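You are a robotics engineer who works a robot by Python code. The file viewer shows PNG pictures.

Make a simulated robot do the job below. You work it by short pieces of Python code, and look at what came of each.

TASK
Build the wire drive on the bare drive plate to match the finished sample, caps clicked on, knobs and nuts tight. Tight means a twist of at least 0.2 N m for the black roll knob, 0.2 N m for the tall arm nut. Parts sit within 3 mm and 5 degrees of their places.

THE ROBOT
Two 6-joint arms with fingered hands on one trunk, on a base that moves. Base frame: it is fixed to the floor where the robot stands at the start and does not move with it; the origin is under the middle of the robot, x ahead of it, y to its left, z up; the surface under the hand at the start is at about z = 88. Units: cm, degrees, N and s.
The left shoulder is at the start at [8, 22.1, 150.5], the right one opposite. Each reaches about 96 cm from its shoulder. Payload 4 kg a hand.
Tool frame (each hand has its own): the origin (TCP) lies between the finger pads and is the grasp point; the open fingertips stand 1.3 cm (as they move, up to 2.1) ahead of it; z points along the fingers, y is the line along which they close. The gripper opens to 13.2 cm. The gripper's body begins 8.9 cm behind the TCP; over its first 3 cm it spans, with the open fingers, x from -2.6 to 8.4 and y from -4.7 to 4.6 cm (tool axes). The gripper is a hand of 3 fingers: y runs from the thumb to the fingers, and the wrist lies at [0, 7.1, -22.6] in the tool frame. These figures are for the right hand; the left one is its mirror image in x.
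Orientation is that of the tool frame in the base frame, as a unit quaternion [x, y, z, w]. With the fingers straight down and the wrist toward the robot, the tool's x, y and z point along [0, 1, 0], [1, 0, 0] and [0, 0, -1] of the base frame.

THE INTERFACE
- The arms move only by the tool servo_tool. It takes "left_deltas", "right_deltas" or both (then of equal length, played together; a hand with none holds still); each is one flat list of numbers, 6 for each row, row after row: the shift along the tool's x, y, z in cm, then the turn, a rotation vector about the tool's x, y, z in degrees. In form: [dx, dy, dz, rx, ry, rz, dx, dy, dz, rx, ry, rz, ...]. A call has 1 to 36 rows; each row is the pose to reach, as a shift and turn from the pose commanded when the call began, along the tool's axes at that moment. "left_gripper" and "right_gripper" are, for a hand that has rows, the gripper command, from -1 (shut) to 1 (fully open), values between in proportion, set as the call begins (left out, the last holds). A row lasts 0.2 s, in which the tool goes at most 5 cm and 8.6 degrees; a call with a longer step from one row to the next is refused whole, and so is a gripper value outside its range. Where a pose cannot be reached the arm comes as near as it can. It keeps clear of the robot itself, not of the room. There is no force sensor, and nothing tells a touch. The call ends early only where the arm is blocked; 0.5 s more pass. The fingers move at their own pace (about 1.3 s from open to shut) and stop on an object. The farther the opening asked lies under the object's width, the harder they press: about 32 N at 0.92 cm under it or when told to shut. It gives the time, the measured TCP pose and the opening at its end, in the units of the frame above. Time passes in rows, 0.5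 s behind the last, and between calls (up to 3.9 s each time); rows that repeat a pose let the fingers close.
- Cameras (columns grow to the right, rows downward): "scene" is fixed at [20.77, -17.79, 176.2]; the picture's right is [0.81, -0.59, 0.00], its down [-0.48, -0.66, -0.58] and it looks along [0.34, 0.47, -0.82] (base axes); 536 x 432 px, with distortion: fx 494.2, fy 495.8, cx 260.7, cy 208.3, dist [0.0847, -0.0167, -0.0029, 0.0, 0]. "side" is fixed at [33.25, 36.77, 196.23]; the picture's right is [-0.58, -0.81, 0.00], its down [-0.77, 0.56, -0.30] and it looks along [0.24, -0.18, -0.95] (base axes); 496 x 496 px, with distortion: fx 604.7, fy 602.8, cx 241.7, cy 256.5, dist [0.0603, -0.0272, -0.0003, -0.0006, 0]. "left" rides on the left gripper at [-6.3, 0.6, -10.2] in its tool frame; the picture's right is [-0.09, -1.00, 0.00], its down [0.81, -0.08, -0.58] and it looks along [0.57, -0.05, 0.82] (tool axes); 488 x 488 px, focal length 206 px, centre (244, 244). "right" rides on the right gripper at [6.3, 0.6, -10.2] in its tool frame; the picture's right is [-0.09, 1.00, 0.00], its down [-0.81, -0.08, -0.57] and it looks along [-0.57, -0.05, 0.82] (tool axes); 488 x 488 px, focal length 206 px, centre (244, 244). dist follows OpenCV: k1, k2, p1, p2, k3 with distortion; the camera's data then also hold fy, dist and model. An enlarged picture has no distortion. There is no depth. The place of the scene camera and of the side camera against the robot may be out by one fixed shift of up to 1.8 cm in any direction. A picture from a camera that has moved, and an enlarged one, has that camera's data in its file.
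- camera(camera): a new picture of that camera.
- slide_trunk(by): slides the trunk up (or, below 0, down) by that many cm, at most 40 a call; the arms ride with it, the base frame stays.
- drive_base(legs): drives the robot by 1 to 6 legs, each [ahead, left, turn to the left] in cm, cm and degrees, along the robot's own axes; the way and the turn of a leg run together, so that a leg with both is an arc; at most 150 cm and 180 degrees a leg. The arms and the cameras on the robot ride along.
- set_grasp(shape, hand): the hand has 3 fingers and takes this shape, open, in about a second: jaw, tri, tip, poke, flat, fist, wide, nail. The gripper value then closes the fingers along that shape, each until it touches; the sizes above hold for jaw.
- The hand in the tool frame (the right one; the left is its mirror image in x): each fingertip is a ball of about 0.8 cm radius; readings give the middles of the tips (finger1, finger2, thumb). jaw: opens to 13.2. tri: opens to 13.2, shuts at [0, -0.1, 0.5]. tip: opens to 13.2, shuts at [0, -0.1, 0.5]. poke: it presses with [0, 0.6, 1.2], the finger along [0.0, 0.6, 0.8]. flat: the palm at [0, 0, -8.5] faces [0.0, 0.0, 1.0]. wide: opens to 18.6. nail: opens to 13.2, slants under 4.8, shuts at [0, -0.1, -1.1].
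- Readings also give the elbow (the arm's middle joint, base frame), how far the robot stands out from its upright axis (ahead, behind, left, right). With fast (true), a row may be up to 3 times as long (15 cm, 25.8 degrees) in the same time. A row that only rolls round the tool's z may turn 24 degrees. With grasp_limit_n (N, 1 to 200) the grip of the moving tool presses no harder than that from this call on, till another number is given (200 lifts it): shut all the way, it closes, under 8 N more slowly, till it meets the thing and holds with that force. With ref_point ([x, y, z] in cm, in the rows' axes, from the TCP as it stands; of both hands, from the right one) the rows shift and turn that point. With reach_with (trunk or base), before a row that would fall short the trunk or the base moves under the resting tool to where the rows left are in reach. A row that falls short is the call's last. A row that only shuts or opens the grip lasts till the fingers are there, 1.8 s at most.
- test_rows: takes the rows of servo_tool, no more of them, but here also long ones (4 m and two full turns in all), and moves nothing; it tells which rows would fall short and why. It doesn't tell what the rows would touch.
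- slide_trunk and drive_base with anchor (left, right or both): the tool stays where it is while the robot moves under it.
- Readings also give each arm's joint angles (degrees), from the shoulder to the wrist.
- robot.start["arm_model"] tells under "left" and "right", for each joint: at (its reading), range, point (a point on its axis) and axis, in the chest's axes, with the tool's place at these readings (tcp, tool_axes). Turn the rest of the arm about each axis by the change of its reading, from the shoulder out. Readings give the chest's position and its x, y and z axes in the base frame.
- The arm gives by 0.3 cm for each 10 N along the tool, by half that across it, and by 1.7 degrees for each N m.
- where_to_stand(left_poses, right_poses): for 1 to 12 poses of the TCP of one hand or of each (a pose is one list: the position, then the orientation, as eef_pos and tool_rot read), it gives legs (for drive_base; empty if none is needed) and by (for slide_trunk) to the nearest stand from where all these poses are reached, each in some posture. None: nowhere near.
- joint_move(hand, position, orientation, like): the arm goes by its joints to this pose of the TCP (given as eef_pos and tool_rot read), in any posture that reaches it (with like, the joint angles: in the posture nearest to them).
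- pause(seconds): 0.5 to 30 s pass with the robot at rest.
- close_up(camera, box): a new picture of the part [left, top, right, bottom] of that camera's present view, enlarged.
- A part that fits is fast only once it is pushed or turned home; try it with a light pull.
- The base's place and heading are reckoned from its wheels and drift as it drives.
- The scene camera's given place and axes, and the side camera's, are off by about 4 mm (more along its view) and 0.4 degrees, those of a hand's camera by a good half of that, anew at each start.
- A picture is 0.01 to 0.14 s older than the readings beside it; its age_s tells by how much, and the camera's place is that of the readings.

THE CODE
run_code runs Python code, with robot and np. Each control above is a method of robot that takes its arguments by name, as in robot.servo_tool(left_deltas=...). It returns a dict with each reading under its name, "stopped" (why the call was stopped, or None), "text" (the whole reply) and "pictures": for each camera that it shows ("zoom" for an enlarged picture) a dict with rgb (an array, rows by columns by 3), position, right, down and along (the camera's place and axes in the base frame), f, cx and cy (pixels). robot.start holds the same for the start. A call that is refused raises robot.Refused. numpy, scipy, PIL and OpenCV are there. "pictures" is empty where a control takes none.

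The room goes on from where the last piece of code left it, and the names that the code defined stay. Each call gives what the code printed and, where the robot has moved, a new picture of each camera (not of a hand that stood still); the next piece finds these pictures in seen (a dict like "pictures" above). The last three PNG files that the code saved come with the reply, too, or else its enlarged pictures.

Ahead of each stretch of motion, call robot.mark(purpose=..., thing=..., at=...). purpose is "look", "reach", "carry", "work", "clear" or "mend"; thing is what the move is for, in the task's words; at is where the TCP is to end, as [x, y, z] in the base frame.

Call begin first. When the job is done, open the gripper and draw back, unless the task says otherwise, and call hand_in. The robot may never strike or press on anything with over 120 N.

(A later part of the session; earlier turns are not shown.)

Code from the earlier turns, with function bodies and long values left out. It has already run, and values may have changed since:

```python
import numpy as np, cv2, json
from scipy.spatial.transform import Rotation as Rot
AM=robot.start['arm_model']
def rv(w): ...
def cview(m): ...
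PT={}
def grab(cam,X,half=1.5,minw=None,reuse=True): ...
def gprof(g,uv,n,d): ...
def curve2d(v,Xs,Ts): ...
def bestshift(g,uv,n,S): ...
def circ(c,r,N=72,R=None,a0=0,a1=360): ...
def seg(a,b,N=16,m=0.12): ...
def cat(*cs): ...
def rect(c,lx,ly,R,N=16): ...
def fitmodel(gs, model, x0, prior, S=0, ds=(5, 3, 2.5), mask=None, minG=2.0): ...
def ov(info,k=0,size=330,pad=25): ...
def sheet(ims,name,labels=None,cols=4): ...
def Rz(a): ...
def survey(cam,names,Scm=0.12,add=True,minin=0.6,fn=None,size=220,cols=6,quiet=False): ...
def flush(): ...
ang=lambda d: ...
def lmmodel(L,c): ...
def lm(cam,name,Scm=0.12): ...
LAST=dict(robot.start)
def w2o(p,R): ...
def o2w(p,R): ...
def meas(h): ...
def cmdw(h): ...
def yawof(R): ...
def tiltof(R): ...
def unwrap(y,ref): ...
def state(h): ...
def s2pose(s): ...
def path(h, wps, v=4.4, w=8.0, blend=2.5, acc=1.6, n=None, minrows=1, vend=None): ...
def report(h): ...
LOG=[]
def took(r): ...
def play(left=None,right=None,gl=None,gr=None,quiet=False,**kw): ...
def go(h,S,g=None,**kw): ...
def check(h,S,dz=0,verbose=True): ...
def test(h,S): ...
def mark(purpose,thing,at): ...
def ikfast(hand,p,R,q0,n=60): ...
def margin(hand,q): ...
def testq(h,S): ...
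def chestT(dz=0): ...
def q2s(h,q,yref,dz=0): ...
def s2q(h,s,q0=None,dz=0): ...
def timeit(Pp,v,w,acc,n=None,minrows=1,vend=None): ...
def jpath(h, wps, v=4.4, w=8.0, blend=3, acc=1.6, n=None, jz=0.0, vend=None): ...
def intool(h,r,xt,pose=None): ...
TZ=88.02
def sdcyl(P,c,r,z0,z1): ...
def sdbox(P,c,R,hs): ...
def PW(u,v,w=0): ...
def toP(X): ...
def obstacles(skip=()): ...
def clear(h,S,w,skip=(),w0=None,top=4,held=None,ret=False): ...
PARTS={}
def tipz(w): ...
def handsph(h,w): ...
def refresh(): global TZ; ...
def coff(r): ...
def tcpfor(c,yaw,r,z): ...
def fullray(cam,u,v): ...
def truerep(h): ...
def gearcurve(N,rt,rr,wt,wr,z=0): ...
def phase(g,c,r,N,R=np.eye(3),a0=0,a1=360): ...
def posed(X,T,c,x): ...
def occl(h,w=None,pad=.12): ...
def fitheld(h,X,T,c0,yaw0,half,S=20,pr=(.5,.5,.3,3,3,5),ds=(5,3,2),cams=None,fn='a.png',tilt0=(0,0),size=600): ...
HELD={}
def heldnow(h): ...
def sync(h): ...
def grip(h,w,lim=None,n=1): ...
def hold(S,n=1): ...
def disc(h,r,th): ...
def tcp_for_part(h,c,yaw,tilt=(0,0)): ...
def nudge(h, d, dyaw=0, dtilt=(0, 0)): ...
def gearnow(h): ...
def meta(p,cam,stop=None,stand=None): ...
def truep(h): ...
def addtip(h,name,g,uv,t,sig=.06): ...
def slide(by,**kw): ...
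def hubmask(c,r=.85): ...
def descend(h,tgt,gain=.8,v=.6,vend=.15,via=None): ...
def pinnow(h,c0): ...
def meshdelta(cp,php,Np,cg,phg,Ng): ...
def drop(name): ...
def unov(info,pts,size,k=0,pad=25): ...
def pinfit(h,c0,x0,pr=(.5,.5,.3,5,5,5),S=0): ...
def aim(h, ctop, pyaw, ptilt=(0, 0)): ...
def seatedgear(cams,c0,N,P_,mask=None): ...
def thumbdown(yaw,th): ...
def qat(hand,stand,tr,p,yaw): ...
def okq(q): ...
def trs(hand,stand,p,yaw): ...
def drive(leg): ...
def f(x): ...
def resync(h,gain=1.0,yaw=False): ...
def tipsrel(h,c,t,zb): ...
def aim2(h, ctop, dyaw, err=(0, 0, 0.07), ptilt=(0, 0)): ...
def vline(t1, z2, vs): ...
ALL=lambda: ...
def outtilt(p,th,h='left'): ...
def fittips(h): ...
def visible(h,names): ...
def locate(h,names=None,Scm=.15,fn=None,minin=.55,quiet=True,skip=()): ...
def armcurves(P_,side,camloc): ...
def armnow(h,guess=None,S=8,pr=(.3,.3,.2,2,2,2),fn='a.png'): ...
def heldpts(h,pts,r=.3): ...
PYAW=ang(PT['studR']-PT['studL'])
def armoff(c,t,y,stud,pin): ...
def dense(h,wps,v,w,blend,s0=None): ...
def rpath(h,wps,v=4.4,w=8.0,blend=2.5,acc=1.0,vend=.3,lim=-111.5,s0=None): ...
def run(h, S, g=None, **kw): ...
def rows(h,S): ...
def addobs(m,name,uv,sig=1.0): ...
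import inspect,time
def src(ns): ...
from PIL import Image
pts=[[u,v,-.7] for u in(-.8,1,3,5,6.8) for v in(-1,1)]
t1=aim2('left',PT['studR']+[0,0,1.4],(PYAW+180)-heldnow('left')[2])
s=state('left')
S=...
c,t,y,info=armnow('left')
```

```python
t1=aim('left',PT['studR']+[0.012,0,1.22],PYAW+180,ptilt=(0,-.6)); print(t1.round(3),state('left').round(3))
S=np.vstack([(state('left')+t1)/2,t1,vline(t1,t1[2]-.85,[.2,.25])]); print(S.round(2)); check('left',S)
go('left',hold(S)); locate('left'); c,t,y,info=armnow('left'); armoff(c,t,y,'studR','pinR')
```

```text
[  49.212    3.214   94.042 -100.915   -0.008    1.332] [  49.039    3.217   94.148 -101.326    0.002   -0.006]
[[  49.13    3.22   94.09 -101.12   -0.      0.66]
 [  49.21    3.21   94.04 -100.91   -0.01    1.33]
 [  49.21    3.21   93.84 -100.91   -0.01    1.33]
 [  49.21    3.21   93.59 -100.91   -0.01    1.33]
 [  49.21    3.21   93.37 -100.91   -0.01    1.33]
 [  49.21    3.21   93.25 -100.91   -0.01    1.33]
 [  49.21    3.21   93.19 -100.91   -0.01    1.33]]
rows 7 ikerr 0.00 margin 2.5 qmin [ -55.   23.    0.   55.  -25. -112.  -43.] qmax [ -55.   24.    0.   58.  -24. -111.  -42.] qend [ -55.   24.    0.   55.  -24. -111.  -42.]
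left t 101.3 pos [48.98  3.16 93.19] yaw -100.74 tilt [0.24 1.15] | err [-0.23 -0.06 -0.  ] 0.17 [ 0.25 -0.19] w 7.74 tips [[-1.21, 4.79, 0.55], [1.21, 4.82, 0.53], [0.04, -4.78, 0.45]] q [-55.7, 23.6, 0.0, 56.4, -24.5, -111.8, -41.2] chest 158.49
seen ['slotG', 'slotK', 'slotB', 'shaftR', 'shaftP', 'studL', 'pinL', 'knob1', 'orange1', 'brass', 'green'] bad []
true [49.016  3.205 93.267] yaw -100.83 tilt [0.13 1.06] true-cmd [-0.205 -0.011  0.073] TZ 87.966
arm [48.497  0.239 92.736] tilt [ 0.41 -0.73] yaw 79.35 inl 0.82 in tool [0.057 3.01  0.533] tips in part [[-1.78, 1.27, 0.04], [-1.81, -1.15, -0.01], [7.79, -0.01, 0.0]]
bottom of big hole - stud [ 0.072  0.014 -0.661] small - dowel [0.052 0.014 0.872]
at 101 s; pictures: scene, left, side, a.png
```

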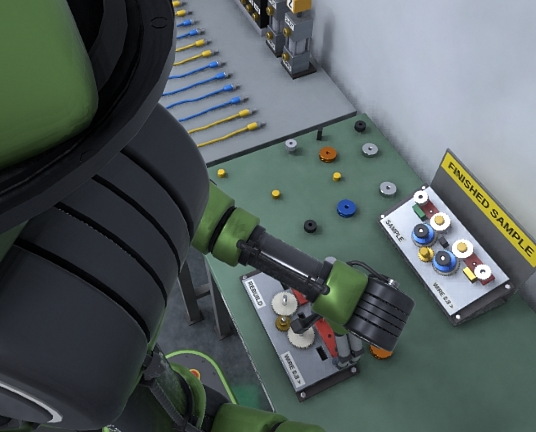

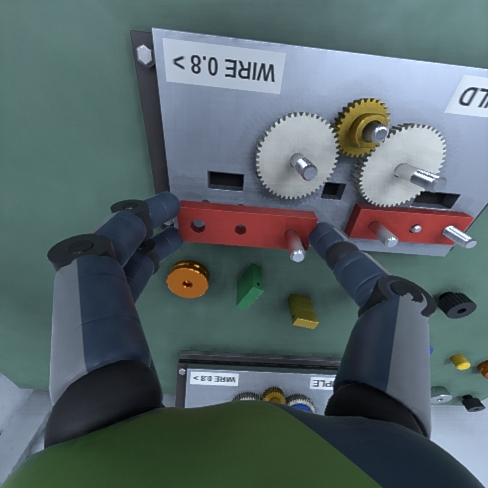

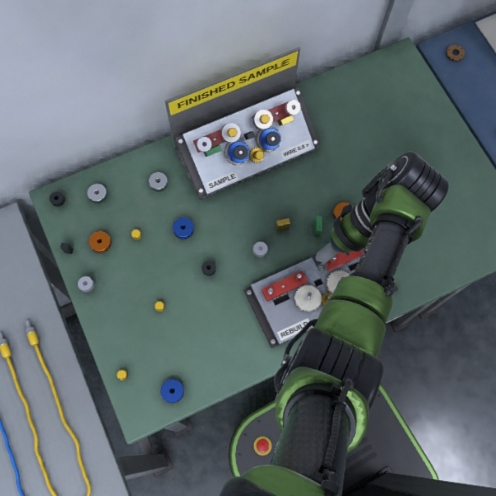

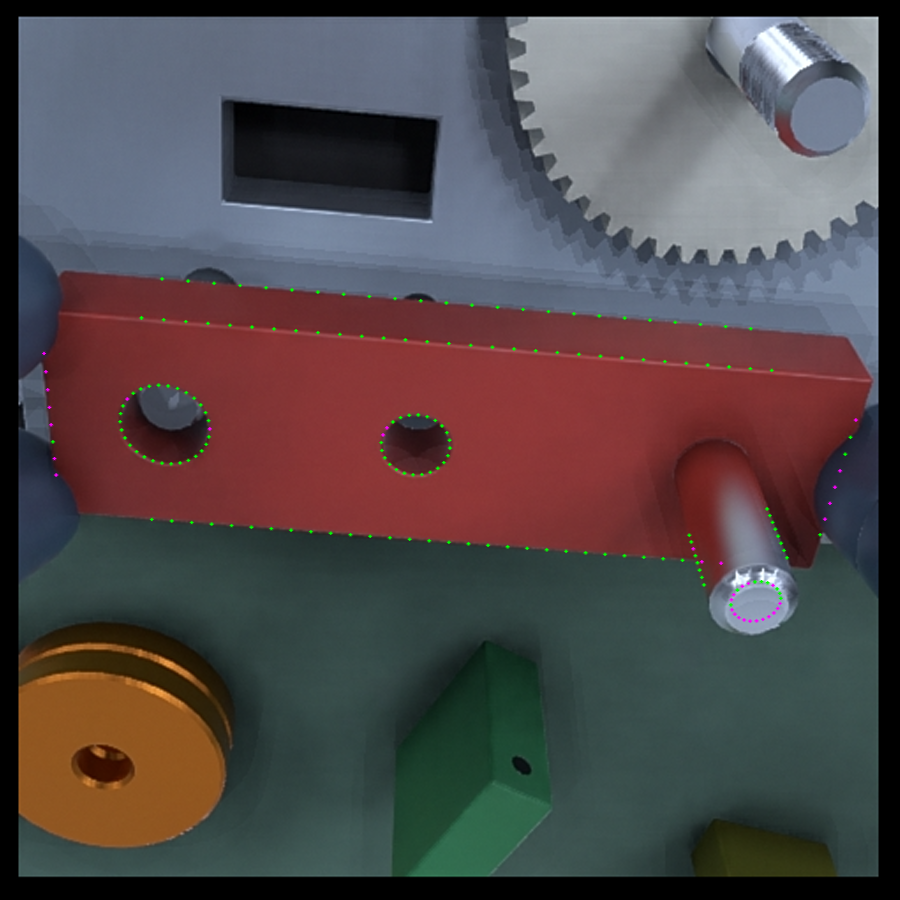

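```python
t1=state('left'); S=vline(t1,t1[2]-2.22,[.25,.35,.3,.2,.3]); print(S[:,2].round(2)); clear('left',S,7.74,skip=('studR','pinR'))
go('left',hold(S)); locate('left'); c,t,y,info=armnow('left'); armoff(c,t,y,'studR','pinR'); print(toP(c))
```

```text
[92.94 92.59 92.29 92.09 91.79 91.49 91.21 91.08 90.97]
clear [(0.11, 'plate', (8, 14)), (1.26, 'gear2', (8, 44)), (1.7, 'table', (8, 14)), (1.98, 'arm1', (8, 41))]
left t 103.5 pos [48.96  3.16 91.05] yaw -100.85 tilt [0.11 1.04] | err [-0.26 -0.06  0.08] 0.06 [ 0.12 -0.29] w 7.74 tips [[-1.21, 4.79, 0.55], [1.21, 4.82, 0.53], [0.04, -4.78, 0.45]] q [-55.7, 25.4, 0.0, 49.8, -23.8, -107.3, -39.0] chest 158.49
seen ['slotG', 'slotK', 'slotB', 'shaftR', 'studR', 'pinL', 'pinR', 'orange1', 'brass', 'green'] bad [('slotG', np.float64(0.055))]
true [48.993  3.147 91.061] yaw -100.90 tilt [0.08 1.03] true-cmd [-0.231 -0.068  0.087] TZ 87.967
arm [48.465  0.178 90.546] tilt [ 0.13 -0.32] yaw 79.19 inl 0.69 in tool [0.051 3.014 0.52 ] tips in part [[-1.77, 1.26, 0.01], [-1.81, -1.16, -0.03], [7.79, -0.0, 0.03]]
bottom of big hole - stud [ 0.034 -0.05  -2.852] small - dowel [ 0.022 -0.051 -1.336]
[9.05001128 3.05783266 0.9888484 ]
at 104 s; pictures: scene, left, side, a.png
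```

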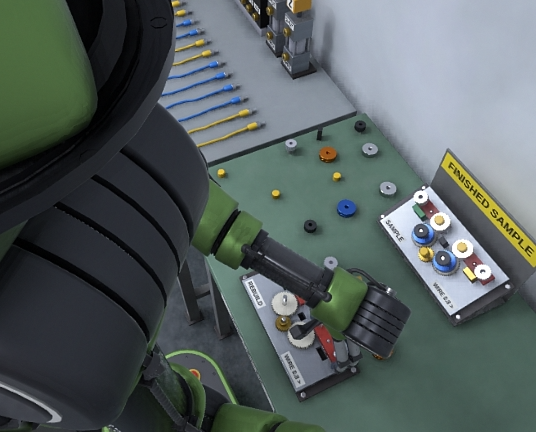

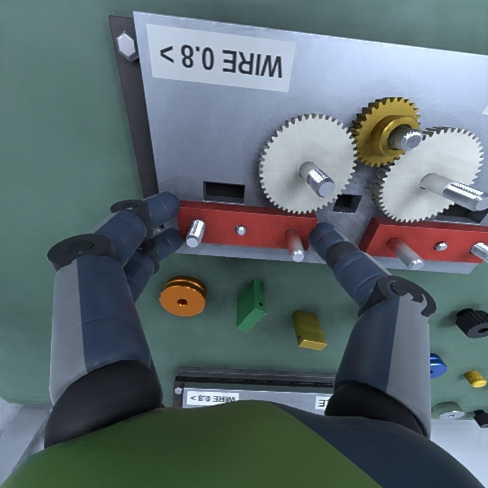

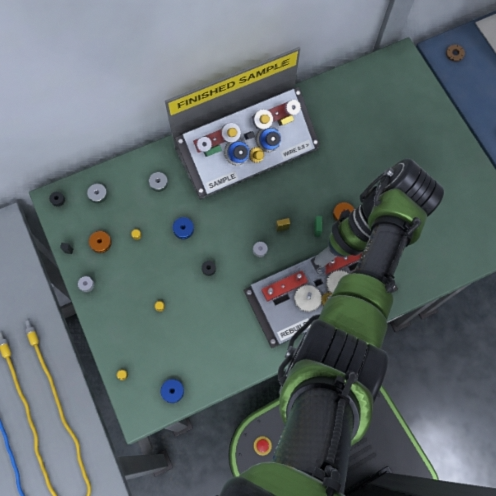

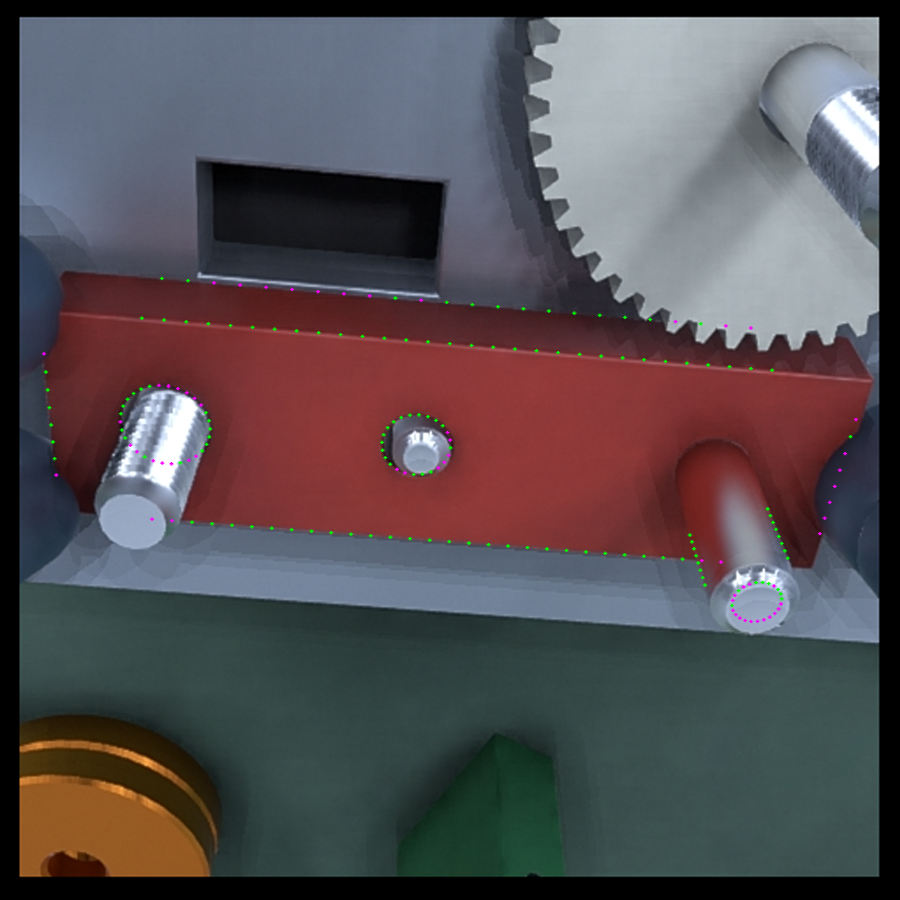

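```python
PARTS['arm2']=dict(c=np.r_[PT['studR'][:2],PT['slotK'][2]],yaw=PYAW+180)
print(AM['left']['range'] if 'range' in AM['left'] else AM['left'].keys())
def ranges(h,p,dz,step=5,m=3,tilt=0):
    # yaw ranges (unwrapped by j7 branch) reachable with the trunk shifted by dz
    out=[];q0=None
    rg=np.array(AM[h]['range'],float)
    for y in range(-180,180,step):
        s=np.r_[p,y,(outtilt(p,tilt,h) if tilt else [0,0])]
        q=s2q(h,s,None,dz)
        ok=q is not None and q[3]>25 and all(rg[i,0]+m<q[i]<rg[i,1]-m for i in(0,1,3,4,5,6))
        out.append((y,ok,None if q is None else q[6]))
    segs=[];cur=[]
    for y,ok,j in out+[(180+out[0][0]+180,out[0][1],out[0][2])]:
        if ok and (not cur or abs(j-cur[-1][1])<40): cur.append((y,j))
        else:
            if cur: segs.append(cur)
            cur=[(y,j)] if ok else []
    if cur: segs.append(cur)
    if len(segs)>1 and segs[0][0][0]==-180 and segs[-1][-1][0]==180: segs[0]=[(y-360,j) for y,j in segs[-1][:-1]]+segs[0]; segs.pop()
    return ['%d..%d(j7 %d..%d)'%(s[0][0],s[-1][0],s[0][1],s[-1][1]) for s in segs]
t0=time.time()
zp=PT['slotK'][2]
T={'slotK':PW(0,1.2,4.5),'knobL':PW(-3.3,-.83,4.3),'knobR':PW(3.3,-.83,4.3),'nutL':PW(-9,3.03,4),'nutR':PW(9,3.03,4)}
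for n,p in T.items():
    for dz in(0,-6,-12):
        print(n,dz,'L',ranges('left',p,dz,10),'R',ranges('right',p,dz,10))
print(time.time()-t0)
```

```text
[[-107.0, 107.0], [-66.0, 124.0], [0.0, 0.0], [2.0, 147.0], [-164.0, 164.0], [-115.0, 115.0], [-172.0, 172.0]]
Traceback (most recent call last):
  File "code97", line 26, in <module>
    print(n,dz,'L',ranges('left',p,dz,10),'R',ranges('right',p,dz,10))
                   ~~~~~~^^^^^^^^^^^^^^^^
  File "code97", line 10, in ranges
    ok=q is not None and q[3]>25 and all(rg[i,0]+m<q[i]<rg[i,1]-m for i in(0,1,3,4,5,6))
                         ~^^^
IndexError: tuple index out of range
at 104 s; pictures: none, as the robot has not moved
```

```python
print(s2q('left',state('left')))
def ranges(h,p,dz,step=5,m=3,tilt=0):
    out=[]; rg=np.array(AM[h]['range'],float)
    for y in range(-180,180,step):
        s=np.r_[p,y,(outtilt(p,tilt,h) if tilt else [0,0])]
        q,e=s2q(h,s,None,dz)
        ok=q is not None and e<.1 and q[3]>25 and all(rg[i,0]+m<q[i]<rg[i,1]-m for i in(0,1,3,4,5,6))
        out.append((y,ok,None if q is None else q[6]))
    segs=[];cur=[]
    for y,ok,j in out+[(180,out[0][1],out[0][2])]:
        if ok and (not cur or abs(j-cur[-1][1])<60): cur.append((y,j))
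        else:
            if cur: segs.append(cur)
            cur=[(y,j)] if ok else []
    if cur: segs.append(cur)
    if len(segs)>1 and segs[0][0][0]==-180 and segs[-1][-1][0]==180: segs[0]=[(y-360,j) for y,j in segs[-1][:-1]]+segs[0]; segs.pop()
    return ['%d..%d(j7 %d..%d)'%(s[0][0],s[-1][0],s[0][1],s[-1][1]) for s in segs]
t0=time.time()
for n,p in T.items():
    for dz in(0,-6,-12):
        print(n,dz,'L',ranges('left',p,dz,10),'R',ranges('right',p,dz,10))
print(time.time()-t0)
```

```text
(array([ -54.91004487,   25.94243162,    0.        ,   48.41691021,  -23.70331495, -106.25031395,  -39.62550919]), np.float64(0.0012934124293501516))
slotK 0 L ['-220..-110(j7 -159..-54)', '10..110(j7 59..154)'] R ['-270..-170(j7 -64..-161)', '-150..-50(j7 164..65)']
slotK -6 L ['-220..-130(j7 -161..-77)', '30..110(j7 82..157)'] R ['-260..-170(j7 -78..-163)', '-150..-60(j7 166..79)']
slotK -12 L ['-220..-140(j7 -164..-92)', '40..110(j7 96..159)'] R ['-240..-170(j7 -100..-165)', '-150..-80(j7 168..101)']
knobL 0 L ['-220..-120(j7 -161..-64)', '10..120(j7 58..166)'] R ['-260..-160(j7 -66..-166)', '-140..-40(j7 159..63)']
knobL -6 L ['-220..-130(j7 -163..-78)', '30..120(j7 80..167)'] R ['-250..-160(j7 -80..-168)', '-140..-60(j7 161..84)']
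knobL -12 L ['-220..-150(j7 -165..-100)', '40..110(j7 95..157)'] R ['-240..-170(j7 -94..-156)', '-140..-70(j7 164..99)']
knobR 0 L ['-230..-120(j7 -166..-58)', '0..110(j7 55..161)'] R ['-270..-170(j7 -65..-166)', '-150..-50(j7 157..61)']
knobR -6 L ['-230..-140(j7 -168..-80)', '20..110(j7 78..164)'] R ['-260..-170(j7 -79..-168)', '-150..-70(j7 160..82)']
knobR -12 L ['-220..-150(j7 -157..-95)', '30..110(j7 93..166)'] R ['-250..-180(j7 -93..-156)', '-150..-80(j7 162..97)']
nutL 0 L ['-210..-100(j7 -162..-56)', '20..130(j7 57..164)'] R ['-270..-160(j7 -56..-162)', '-140..-30(j7 165..57)']
nutL -6 L ['-210..-120(j7 -164..-78)', '40..130(j7 79..166)'] R ['-250..-160(j7 -78..-164)', '-140..-50(j7 167..80)']
nutL -12 L ['-210..-130(j7 -166..-93)', '50..130(j7 94..168)'] R ['-240..-160(j7 -93..-166)', '-140..-60(j7 168..94)']
nutR 0 L ['-230..-90(j7 -164..-27)', '-30..110(j7 27..163)'] R ['-160..-60(j7 152..59)', '70..170(j7 -60..-155)']
nutR -6 L ['-230..-130(j7 -166..-69)', '10..110(j7 69..165)'] R ['-160..-80(j7 155..80)', '90..170(j7 -82..-158)']
nutR -12 L ['-230..-140(j7 -168..-84)', '20..110(j7 84..167)'] R ['-160..-90(j7 158..95)', '100..170(j7 -96..-160)']
9.451728105545044
at 104 s; pictures: none, as the robot has not moved
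```

```python
C,c_=chestT(); shL=o2w(C@np.array(AM['left']['point'][1])+c_,C)[0]; shR=o2w(C@np.array(AM['right']['point'][1])+c_,C)[0]; print(shL,shR)
def window(D,dz,z,az=-50,h='left',sh=None):
    sh=shL if sh is None else sh
    p=np.r_[sh[:2]+D*np.array([np.cos(np.radians(az)),np.sin(np.radians(az))]),z]
    q,e=s2q(h,np.r_[p,az,0,0],None,dz)
    return (round(q[3]),round(q[5],1)) if q is not None and e<.1 else None
for dz in(0,-3,-6,-9):
    print(dz,[(D,window(D,dz,zp+4.3)) for D in range(44,60,2)])
for n,p in T.items(): print(n,np.linalg.norm(p[:2]-shL[:2]).round(1),np.linalg.norm(p[:2]-shR[:2]).round(1))
for n in 'blk blue1 blue2 roller1 roller2 knob1 knob2 nut1 nut2 cap1 cap2 cap3 green brass'.split():
    p=PT[n]; print(n,np.linalg.norm(p[:2]-shL[:2]).round(1),np.linalg.norm(p[:2]-shR[:2]).round(1))
print({k:v for k,v in LAST.items() if 'stand' in k or 'base' in k})
```

```text
[ 23.9750554   41.77101915 158.58919191] [ 18.58175808  -2.06827816 158.43538939]
0 [(44, (59, np.float64(-121.2))), (46, (52, np.float64(-118.7))), (48, (44, np.float64(-115.5))), (50, (32, np.float64(-110.5))), (52, None), (54, None), (56, None), (58, None)]
-3 [(44, (66, np.float64(-127.0))), (46, (60, np.float64(-124.9))), (48, (53, np.float64(-122.3))), (50, (45, np.float64(-118.9))), (52, (33, np.float64(-113.8))), (54, None), (56, None), (58, None)]
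-6 [(44, (72, np.float64(-132.3))), (46, (66, np.float64(-130.4))), (48, (60, np.float64(-128.2))), (50, (53, np.float64(-125.4))), (52, (44, np.float64(-121.7))), (54, (32, np.float64(-116.3))), (56, None), (58, None)]
-9 [(44, (77, np.float64(-137.4))), (46, (72, np.float64(-135.6))), (48, (66, np.float64(-133.5))), (50, (60, np.float64(-131.0))), (52, (52, np.float64(-128.0))), (54, (43, np.float64(-124.0))), (56, (30, np.float64(-117.7))), (58, None)]
slotK 40.5 31.9
knobL 36.8 32.2
knobR 41.4 28.5
nutL 36.7 38.8
nutR 48.2 30.0
blk 57.0 77.2
blue1 51.4 59.2
blue2 23.9 53.0
roller1 62.1 68.6
roller2 64.2 77.4
knob1 42.3 51.1
knob2 66.8 83.4
nut1 44.8 44.2
nut2 48.8 71.1
cap1 53.2 66.6
cap2 38.4 57.3
cap3 31.9 61.9
green 51.2 38.7
brass 50.3 43.7
{'stands out': [42.9, 29.0, 31.8, 58.3]}
at 104 s; pictures: none, as the robot has not moved
```

```python
def tile(g,size=440):
    im=Image.fromarray(np.asarray(g['rgb']).astype('uint8')); return np.asarray(im.resize((size,size),Image.LANCZOS))
ims=[];lab=[]
for cam in('left','scene','side'):
    for n in('green','brass','blk'):
        try:
            g=grab(cam,PT[n]-[0,0,1.3],2.6,reuse=False); ims.append(tile(g,330)); lab.append(cam+' '+n)
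        except Exception as e: print(cam,n,e)
sheet(ims,'a.png',lab,3)
ims=[];lab=[]
for cam,boxes in(('scene',[(400,190,440,230),(425,222,465,262),(450,255,490,295)]),('side',[(195,130,235,170),(230,115,270,155),(267,100,307,140)])):
    for b in boxes:
        p=robot.close_up(camera=cam,box=list(b))['pictures']['zoom']; ims.append(tile(p,400)); lab.append(cam)
sheet(ims,'b.png',lab,3)
```

```text
left blk 'NoneType' object is not subscriptable
at 104 s; pictures: a.png, b.png
```

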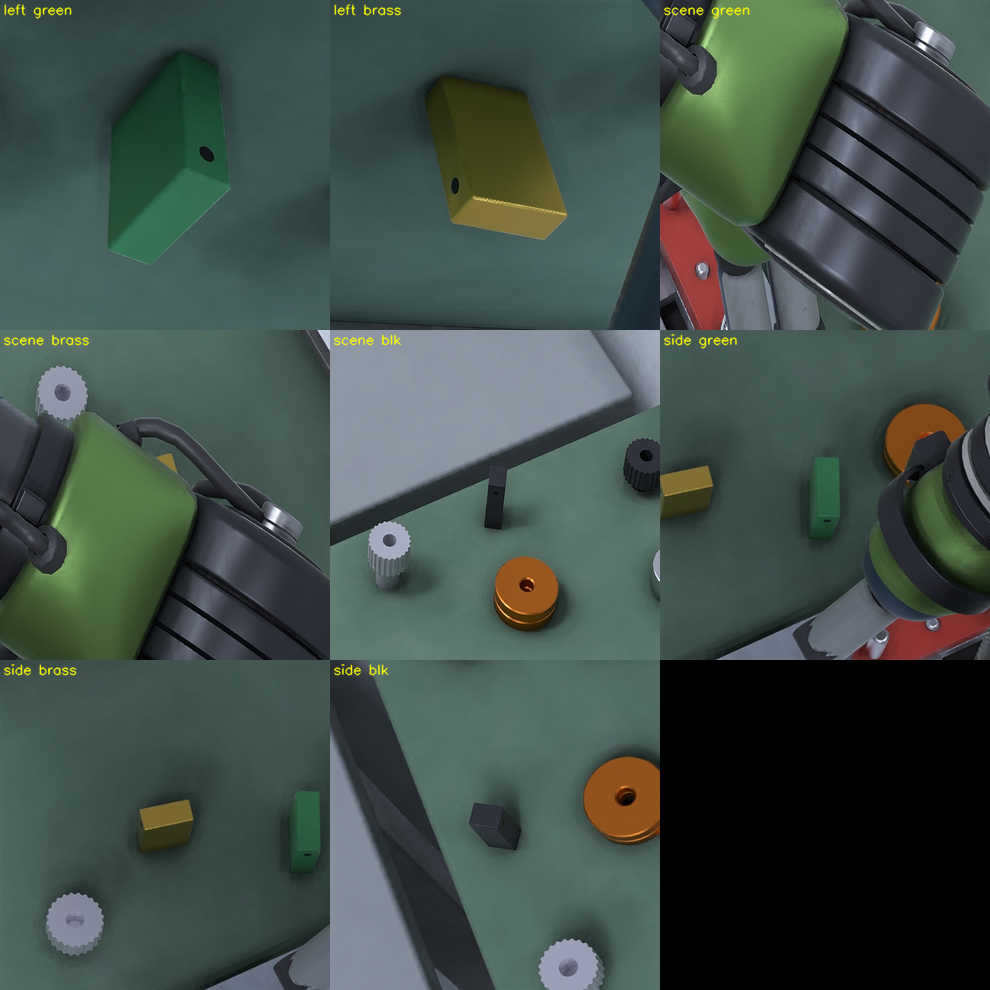

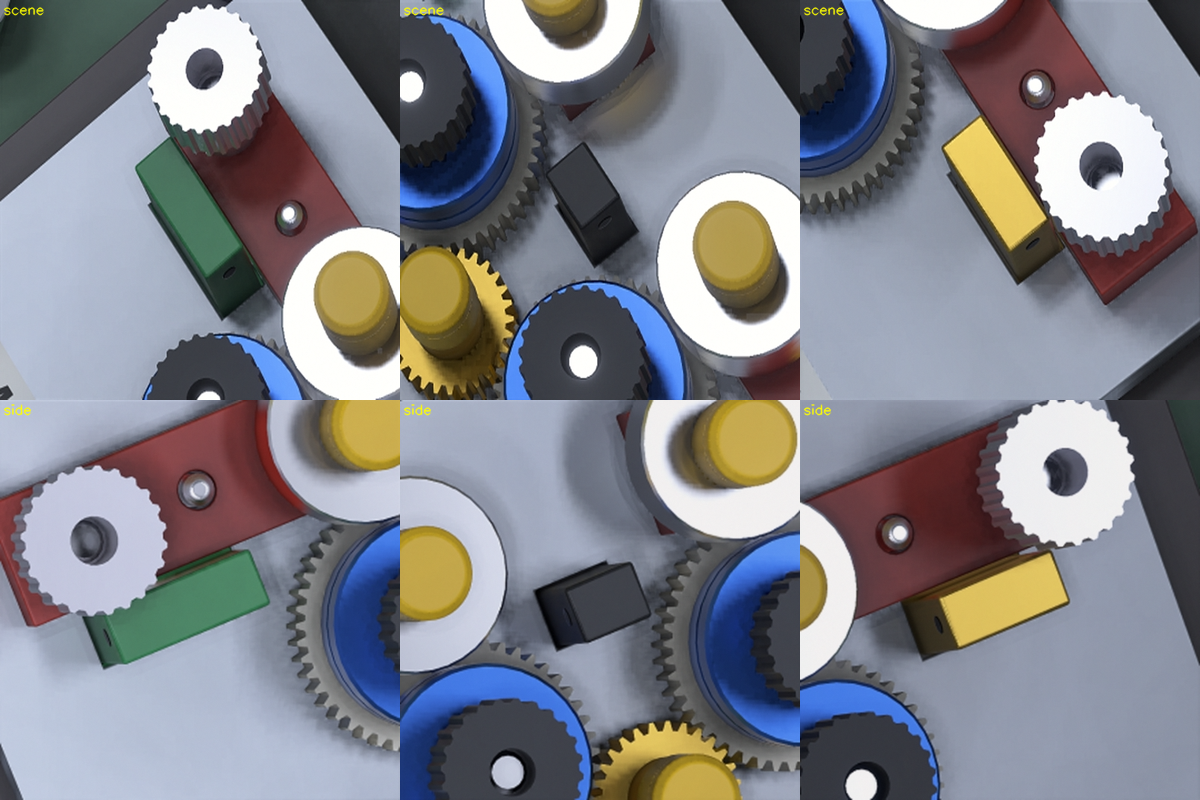

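```python
GD={'green':(2.98,1.07,3.25),'brass':(2.38,1.08,3.25),'blk':(1.36,1.06,3.25)}
def boxcurves(L,W,H,cl,N=18,bottom=True):
    # visible edges of a box whose origin is the middle of its top; cl: camera in the box frame
    hx=np.array([L/2,W/2,H/2]); c0=np.array([0,0,-H/2]); q=cl-c0; out=[]
    for ax in range(3):
        i,j=[k for k in range(3) if k!=ax]
        for si in(-1,1):
            for sj in(-1,1):
                vi=si*q[i]>hx[i]; vj=sj*q[j]>hx[j]
                if not(vi or vj): continue
                a=np.zeros(3); a[i]=si*hx[i]; a[j]=sj*hx[j]; b=a.copy(); a[ax]=-hx[ax]; b[ax]=hx[ax]
                if not bottom and ax!=2 and sj<0: continue
                out.append(seg(a+c0,b+c0,N=int(N*max(.6,hx[ax]/1.2))))
    return cat(*out)
def boxfit(cam,name,c0,y0,t0=(0,0),pr=(.3,.3,.2,2,2,3),S=10,fn='a.png',mask=None,dims=False,bottom=True):
    L,W,H=GD[name]; gg=grab(cam,c0-[0,0,1.4],2.7,reuse=False); cl=Rz(-y0)@(cview(gg)['position']-c0)
    if dims: f=lambda x:posed(*boxcurves(L+x[6],W+x[7],H+x[8],cl,bottom=bottom),c0,x[:6]); x0=[0,0,0,t0[0],t0[1],y0,0,0,0]; pr=list(pr)+[.1,.1,.1]
    else: X,T_=boxcurves(L,W,H,cl,bottom=bottom); f=lambda x:posed(X,T_,c0,x); x0=[0,0,0,t0[0],t0[1],y0]
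    x,info=fitmodel([gg],f,x0,pr,S,(5,3,2,2),mask=mask)
    print(name,(c0+x[:3]).round(3),'tilt',x[3:5].round(2),'yaw %.2f'%x[5],'inl %.2f'%info['inl'],x[6:].round(3))
    if fn: sheet([ov(info,0,800)],fn)
    return c0+x[:3],x[3:5],x[5],info
ims=[]
for n in('green','brass'):
    c,t,y,i=boxfit('left',n,np.r_[PT[n][:2],TZ+3.25],PARTS[n]['yaw'],pr=(.3,.3,.002,.01,.01,3),fn=None); ims.append(ov(i,0,600))
sheet(ims,'a.png')
print(toP(PT['slotG']),toP(PT['slotK']),toP(PT['slotB']))
```

```text
green [57.027  2.722 91.218] tilt [-0. -0.] yaw -36.93 inl 0.82 []
brass [61.2    7.914 91.217] tilt [ 0. -0.] yaw -113.38 inl 0.62 []
[-7.59493204  1.20038342  0.00701624] [0.  1.2 0. ] [7.60359377 1.1963786  0.00388967]
at 104 s; pictures: a.png
```

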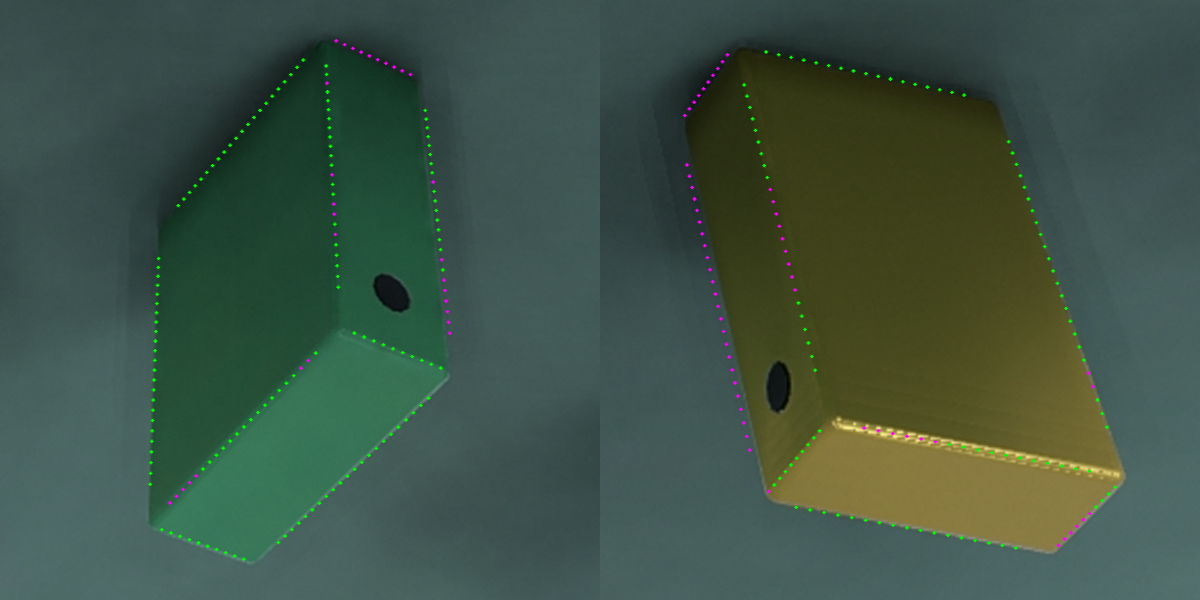

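```python
def gstate(c,yaw,th=3,a=(0,-.04,.45)):
    tl=thumbdown(yaw,th); R=s2pose(np.r_[0,0,0,yaw,tl])[1]; return np.r_[np.asarray(c)-R@np.array(a),yaw,tl]
cG=np.r_[57.027,2.722,TZ+3.25]; YG=-126.93
tg=gstate(cG-[0,0,.42],YG); print(tg.round(2))
s=state('left'); hv=tg+[0.15,0,2.6,0,0,0]
S=rpath('left',[np.r_[s[:2],zp+4.6,s[3:]],np.r_[(s[:2]+hv[:2])/2,zp+5.2,(s[3:]+hv[3:])/2],hv],acc=.9,lim=-113.2,blend=1.5)
print(S.round(2)); check('left',S); clear('left',S,8.7)
check('left',[tg]); clear('left',[tg],3.2); clear('left',[tg],.8)
# placing pose
pl=gstate(PW(-7.6,1.2,2.25+.2-.42),-190.84); check('left',[pl]); clear('left',[pl],.75); clear('left',[pl],1.5)
pl=gstate(PW(7.6,1.2,2.25+.2-.42),-190.84); check('left',[pl]); clear('left',[pl],.75); clear('left',[pl],1.5)
pl=gstate(PW(0,1.2,2.25+.2-.42),-190.84); check('left',[pl]); clear('left',[pl],.5); clear('left',[pl],1.3)
```

```text
[  57.02    2.71   91.25 -126.93   -2.4     1.8 ]
[[  49.22    3.21   91.59 -100.91   -0.02    1.33]
 [  49.24    3.21   93.05 -100.97   -0.02    1.33]
 [  50.27    3.15   94.31 -104.33   -0.33    1.39]
 [  51.66    3.06   94.53 -108.9    -0.75    1.48]
 [  52.9     2.98   94.68 -112.96   -1.12    1.55]
 [  53.98    2.91   94.58 -116.5    -1.44    1.61]
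 [  54.91    2.85   94.37 -119.53   -1.72    1.67]
 [  55.67    2.8    94.19 -122.04   -1.95    1.71]
 [  56.28    2.77   94.05 -124.03   -2.13    1.75]
 [  56.73    2.74   93.95 -125.51   -2.27    1.78]
 [  57.03    2.72   93.88 -126.48   -2.36    1.79]
 [  57.17    2.71   93.85 -126.93   -2.4     1.8 ]]
rows 12 ikerr 0.01 margin 4.3 qmin [ -55.   24.    0.   50.  -35. -111.  -69.] qmax [-49.  26.   0.  58. -24. -93. -40.] qend [-49.  26.   0.  54. -35. -93. -69.]
clear [(0.24, 'arm2', (0, 14)), (0.73, 'plate', (0, 14)), (1.04, 'brass', (11, 44)), (1.1, 'studR', (0, 29))]
rows 1 ikerr 0.00 margin 23.8 qmin [-49.  28.   0.  46. -34. -88. -65.] qmax [-49.  28.   0.  46. -34. -88. -65.] qend [-49.  28.   0.  46. -34. -88. -65.]
clear [(0.86, 'brass', (0, 39)), (1.03, 'green', (0, 44)), (1.2, 'orange1', (0, 14)), (1.88, 'table', (0, 44))]
clear [(-0.17, 'green', (0, 44)), (1.48, 'brass', (0, 38)), (1.91, 'orange1', (0, 13)), (1.95, 'table', (0, 44))]
rows 1 ikerr 0.00 margin 39.7 qmin [ -43.  -10.    0.   96.  -26.  -59. -132.] qmax [ -43.  -10.    0.   96.  -26.  -59. -132.] qend [ -43.  -10.    0.   96.  -26.  -59. -132.]
clear [(0.08, 'studL', (0, 42)), (0.16, 'arm1', (0, 44)), (0.38, 'pinL', (0, 44)), (0.48, 'gear1', (0, 14))]
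clear [(0.11, 'studL', (0, 43)), (0.14, 'arm1', (0, 44)), (0.27, 'pinL', (0, 44)), (0.45, 'gear1', (0, 14))]
rows 1 ikerr 0.00 margin 47.7 qmin [ -59.    8.    0.   77.  -33.  -66. -116.] qmax [ -59.    8.    0.   77.  -33.  -66. -116.] qend [ -59.    8.    0.   77.  -33.  -66. -116.]
clear [(0.1, 'studR', (0, 42)), (0.15, 'arm2', (0, 44)), (0.38, 'pinR', (0, 44)), (0.46, 'gear2', (0, 29))]
clear [(0.12, 'studR', (0, 43)), (0.13, 'arm2', (0, 44)), (0.27, 'pinR', (0, 44)), (0.43, 'gear2', (0, 29))]
rows 1 ikerr 0.00 margin 49.0 qmin [ -52.   -2.    0.   88.  -30.  -63. -123.] qmax [ -52.   -2.    0.   88.  -30.  -63. -123.] qend [ -52.   -2.    0.   88.  -30.  -63. -123.]
clear [(0.22, 'gear1', (0, 29)), (0.22, 'gear2', (0, 14)), (0.61, 'shaftP', (0, 9)), (0.83, 'shaftL', (0, 26))]
clear [(0.24, 'gear2', (0, 14)), (0.25, 'gear1', (0, 29)), (0.48, 'shaftP', (0, 9)), (0.69, 'pinion', (0, 11))]
at 104 s; pictures: none, as the robot has not moved
```

```python
def release_go(h,w,S,thing,nxt,at,n=2):
    mark('clear',thing,np.r_[state(h)[:2],state(h)[2]]); grip(h,w,200,n=n); HELD.pop(h,None)
    mark('reach',nxt,at); return run(h,hold(S))
tg=gstate(cG-[0,0,.42],YG,a=(-.15,-.04,.45)); hv=tg+[0.15,0,2.7,0,0,0]
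s=state('left'); S=rpath('left',[np.r_[s[:2],zp+4.6,s[3:]],np.r_[(s[:2]+hv[:2])/2,zp+5.2,(s[3:]+hv[3:])/2],hv],acc=.8,lim=-113.2,blend=1.5)
release_go('left',8.7,S,'second red arm','green wire guide',tg[:3])
locate('left'); c,t,y,i=boxfit('left','green',cG,-36.93,pr=(.3,.3,.002,.01,.01,3),mask=occl('left'))
```

```text
left t 104.7 pos [49.04  3.14 90.99] yaw -100.85 tilt [0.12 1.16] | err [-0.18 -0.08  0.02] 0.06 [ 0.14 -0.18] w 8.74 tips [[-1.24, 5.21, 0.59], [1.24, 5.17, 0.51], [-0.13, -5.19, 0.37]] q [-55.7, 25.2, 0.0, 50.1, -23.8, -107.5, -39.1] chest 158.49
left t 107.6 pos [57.06  2.66 94.06] yaw -127.05 tilt [-2.27  1.87] | err [-0.23  0.04  0.11] -0.12 [0.13 0.07] w 8.75 tips [[-1.24, 5.21, 0.59], [1.24, 5.17, 0.51], [-0.13, -5.19, 0.37]] q [-49.6, 25.8, 0.0, 54.9, -34.8, -94.0, -68.7] chest 158.49
seen ['slotB', 'studR', 'pinR', 'nut1', 'orange1', 'green'] bad []
true [57.071  2.634 94.038] yaw -127.01 tilt [-2.27  1.78] true-cmd [-0.215  0.019  0.089] TZ 87.969
green [57.022  2.686 91.217] tilt [-0.  0.] yaw -36.90 inl 0.77 []
at 108 s; pictures: scene, left, side, a.png
```

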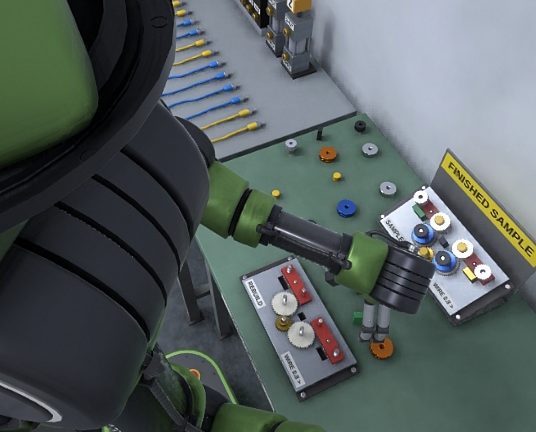

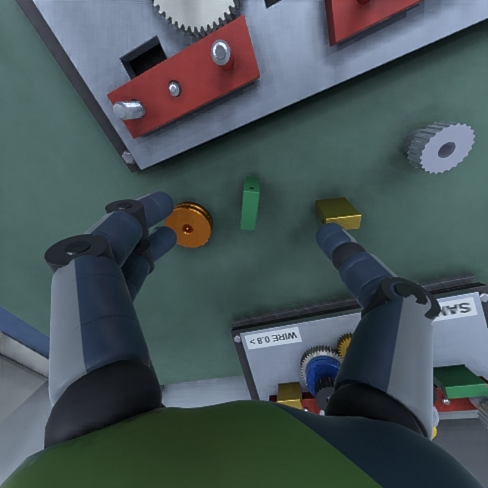

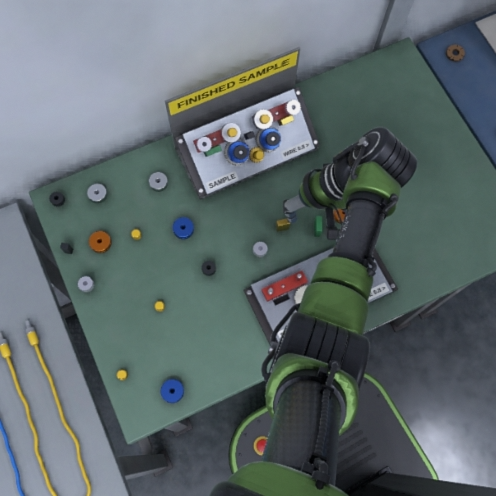

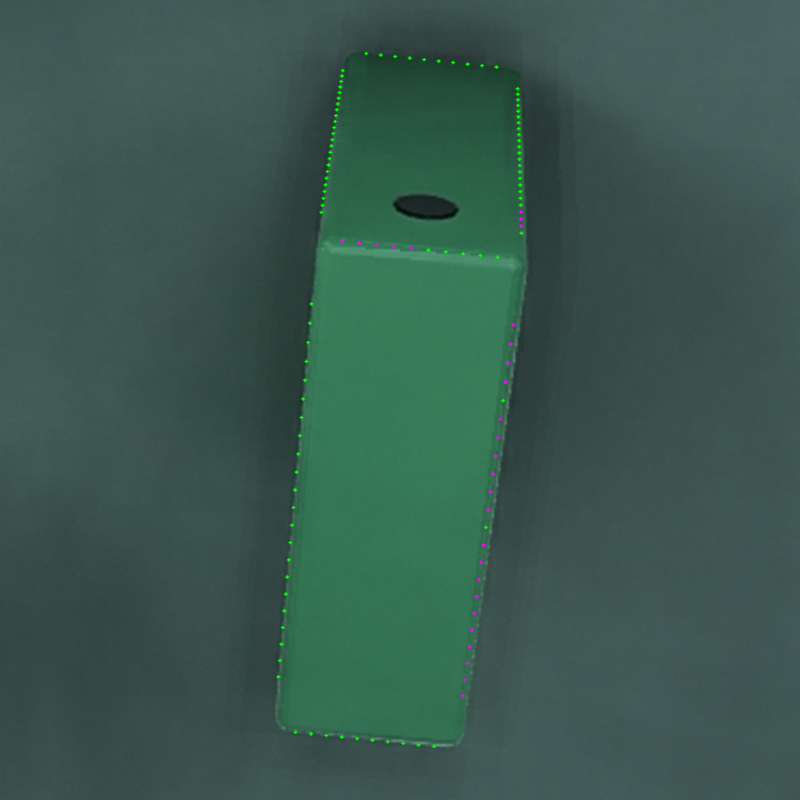

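```python
cG=c.copy(); YG=y-90
tg=gstate(cG-[0,0,.45],YG,a=(-.15,-.04,.45)); S=descend('left',tg,gain=1,v=.8,via=state('left')[2]-.8); print(S.round(2)); clear('left',S,2.8)
go('left',S,2.8); grip('left',0,10,n=7); drop('green'); locate('left')
def guidenow(h,name,guess=None,S=8,pr=(.3,.3,.2,3,3,3),fn='a.png',bottom=True):
    c0,t0,y0=heldnow(h) if guess is None else guess
    c,t,y,info=boxfit(h,name,c0,y0,t0,pr,S,fn,mask=occl(h,pad=.05),bottom=bottom)
    p,R=truep(h); Rp=rv(np.radians(np.r_[t,0]))@Rz(y); HELD[h]=(R.T@(c-p),R.T@Rp)
    print(' in tool',HELD[h][0].round(3),'rel',Rot.from_matrix(R.T@Rp@np.diag([1,-1,-1])).as_rotvec(degrees=True).round(2),'bottom',(c+Rp@[0,0,-3.25]).round(3),'tips',[(Rp.T@(p+R@np.array(a)-c)).round(2).tolist() for a in LAST[h+'_fingertips']])
    return c,t,y,info
c,t,y,i=guidenow('left','green',(cG,np.zeros(2),YG+90))
```

```text
[[  57.31    2.6    93.67 -126.92   -2.4     1.8 ]
 [  57.34    2.57   93.06 -126.9    -2.4     1.8 ]
 [  57.35    2.56   92.42 -126.9    -2.4     1.8 ]
 [  57.35    2.56   91.91 -126.9    -2.4     1.8 ]
 [  57.35    2.56   91.52 -126.9    -2.4     1.8 ]
 [  57.35    2.56   91.26 -126.9    -2.4     1.8 ]
 [  57.35    2.56   91.13 -126.9    -2.4     1.8 ]]
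clear [(0.79, 'green', (4, 29)), (0.89, 'brass', (6, 39)), (1.14, 'orange1', (6, 14)), (1.77, 'table', (6, 44))]
left t 109.2 pos [57.26  2.61 91.19] yaw -127.05 tilt [-2.27  1.87] | err [-0.09  0.05  0.06] -0.15 [0.13 0.07] w 2.76 tips [[-1.12, 2.18, 0.51], [1.19, 2.17, 0.56], [-0.02, -2.32, 0.42]] q [-49.6, 28.3, 0.0, 45.8, -34.7, -88.6, -65.0] chest 158.49
left t 111.4 pos [57.26  2.56 91.15] yaw -127.05 tilt [-2.3   1.76] | err [-0.09  0.    0.02] -0.15 [ 0.09 -0.04] w 0.77 tips [[-1.15, 1.07, 0.53], [1.16, 1.14, 0.52], [-0.03, -1.22, 0.26]] q [-49.6, 28.5, 0.0, 45.5, -34.7, -88.5, -64.8] chest 158.49
seen ['slotB', 'pinR', 'brass'] bad []
true [57.184  2.512 91.159] yaw -126.96 tilt [-2.26  1.71] true-cmd [-0.163 -0.051  0.029] TZ 87.968
green [56.997  2.706 91.375] tilt [ 2.01 -0.81] yaw -36.42 inl 0.65 []
 in tool [-0.266 -0.032 -0.218] rel [ 4.93 -0.52 -0.55] bottom [57.043  2.82  88.127] tips [[-0.89, -1.15, -0.66], [1.42, -1.24, -0.62], [0.25, 1.14, -0.58]]
at 111 s; pictures: scene, left, side, a.png
```

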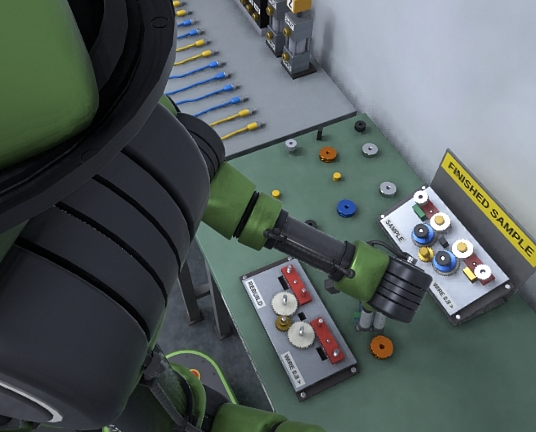

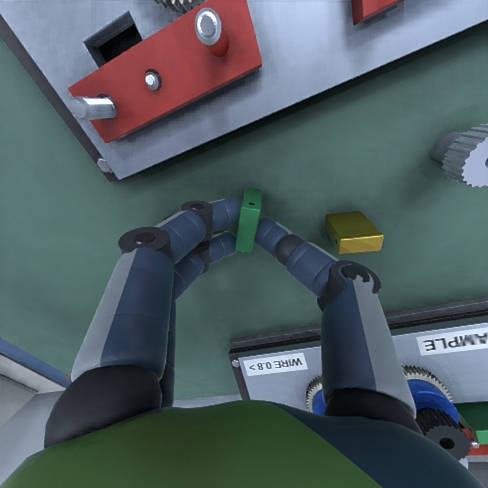

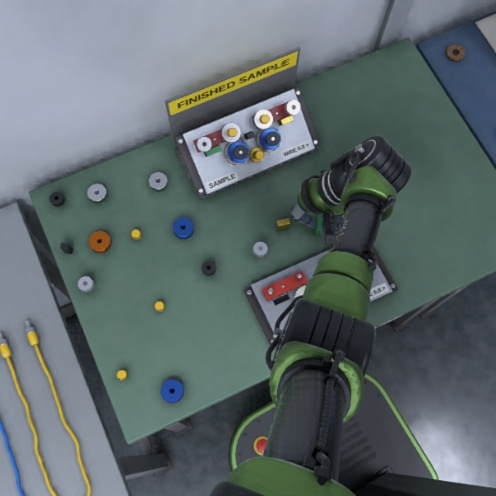

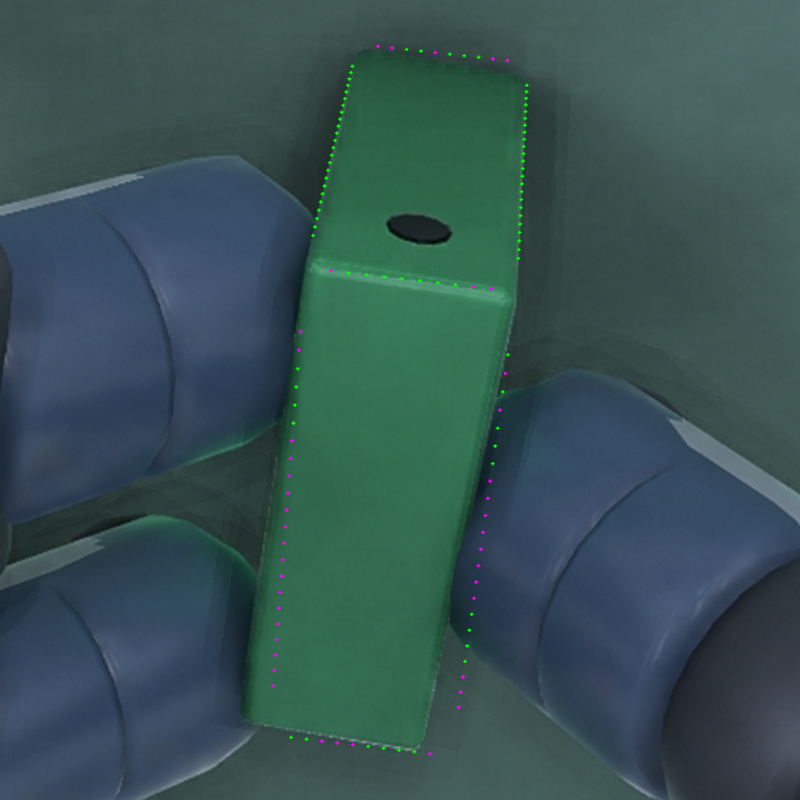

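```python
HOLE=[.55,.17]
def boxcurves(L,W,H,cl,N=18,bottom=True,rr=.06,hole=None):
    hx=np.array([L/2,W/2,H/2]); c0=np.array([0,0,-H/2]); q=cl-c0; out=[]
    for ax in range(3):
        i,j=[k for k in range(3) if k!=ax]
        for si in(-1,1):
            for sj in(-1,1):
                vi=si*q[i]>hx[i]; vj=sj*q[j]>hx[j]
                if not(vi or vj): continue
                if not bottom and ax!=2 and sj<0: continue
                e=np.array([si*(hx[i]-rr),sj*(hx[j]-rr)]); d=np.array([q[i],q[j]])-e; d/=np.linalg.norm(d)
                if vi and vj: n=np.array([si,sj])*.707
                else:
                    n=np.array([-d[1],d[0]]); n*=np.sign(n@[si,sj])
                a=np.zeros(3); a[[i,j]]=e+rr*n; b=a.copy(); a[ax]=-hx[ax]; b[ax]=hx[ax]
                if vi and vj and ax==2: continue
                out.append(seg(a+c0,b+c0,N=int(N*(.5 if vi and vj else 1)*max(.7,hx[ax]/1.2))))
    hz,hr=HOLE if hole is None else hole
    if abs(q[0])>hx[0]+1: out.append(circ([np.sign(q[0])*L/2,0,-hz],hr,20,R=rv(np.array([0,np.pi/2,0]))))
    return cat(*out)
def boxfit(cam,name,c0,y0,t0=(0,0),pr=(.3,.3,.2,2,2,3),S=10,fn='a.png',mask=None,dims=False,bottom=True,starts=(0,),gg=None):
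    L,W,H=GD[name]; gg=gg or grab(cam,c0-[0,0,1.4],2.7,reuse=False); cl=Rz(-y0)@(cview(gg)['position']-c0); best=None
    for dy in starts:
        if dims: f=lambda x:posed(*boxcurves(L+x[6],W+x[7],H+x[8],cl,bottom=bottom,hole=(HOLE[0]+x[9],HOLE[1]+x[10])),c0,x[:6]); x0=[0,0,0,t0[0],t0[1],y0+dy,0,0,0,0,0]; pr_=list(pr)+[.1,.1,.1,.2,.05]
        else: X,T_=boxcurves(L,W,H,cl,bottom=bottom); f=lambda x:posed(X,T_,c0,x); x0=[0,0,0,t0[0],t0[1],y0+dy]; pr_=pr
        x,info=fitmodel([gg],f,x0,pr_,S,(8,5,3,2,2),mask=mask)
        if best is None or info['inl']>best[1]['inl']: best=(x,info)
    x,info=best
    print(name,(c0+x[:3]).round(3),'tilt',x[3:5].round(2),'yaw %.2f'%x[5],'inl %.2f'%info['inl'],x[6:].round(3))
    if fn: sheet([ov(info,0,800)],fn)
    return c0+x[:3],x[3:5],x[5],info
c_,t_,y_,i_=boxfit('left','brass',np.r_[61.2,7.914,TZ+3.25],-113.38,pr=(.3,.3,.002,.01,.01,3),mask=occl('left'),dims=True,fn='b.png')
c,t,y,i=boxfit('left','green',cG,-40,(2,-1),pr=(.3,.3,.1,4,4,5),mask=occl('left',pad=0),starts=(-3,0,3))
```

```text
Traceback (most recent call last):
  File "code105", line 32, in <module>
    c_,t_,y_,i_=boxfit('left','brass',np.r_[61.2,7.914,TZ+3.25],-113.38,pr=(.3,.3,.002,.01,.01,3),mask=occl('left'),dims=True,fn='b.png')
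                ~~~~~~^^^^^^^^^^^^^^^^^^^^^^^^^^^^^^^^^^^^^^^^^^^^^^^^^^^^^^^^^^^^^^^^^^^^^^^^^^^^^^^^^^^^^^^^^^^^^^^^^^^^^^^^^^^^^^^^^^^
  File "code105", line 26, in boxfit
    x,info=fitmodel([gg],f,x0,pr_,S,(8,5,3,2,2),mask=mask)
           ~~~~~~~~^^^^^^^^^^^^^^^^^^^^^^^^^^^^^^^^^^^^^^^
ValueError: operands could not be broadcast together with shapes (143,2) (140,2)
at 111 s; pictures: 585_zoom.png
```

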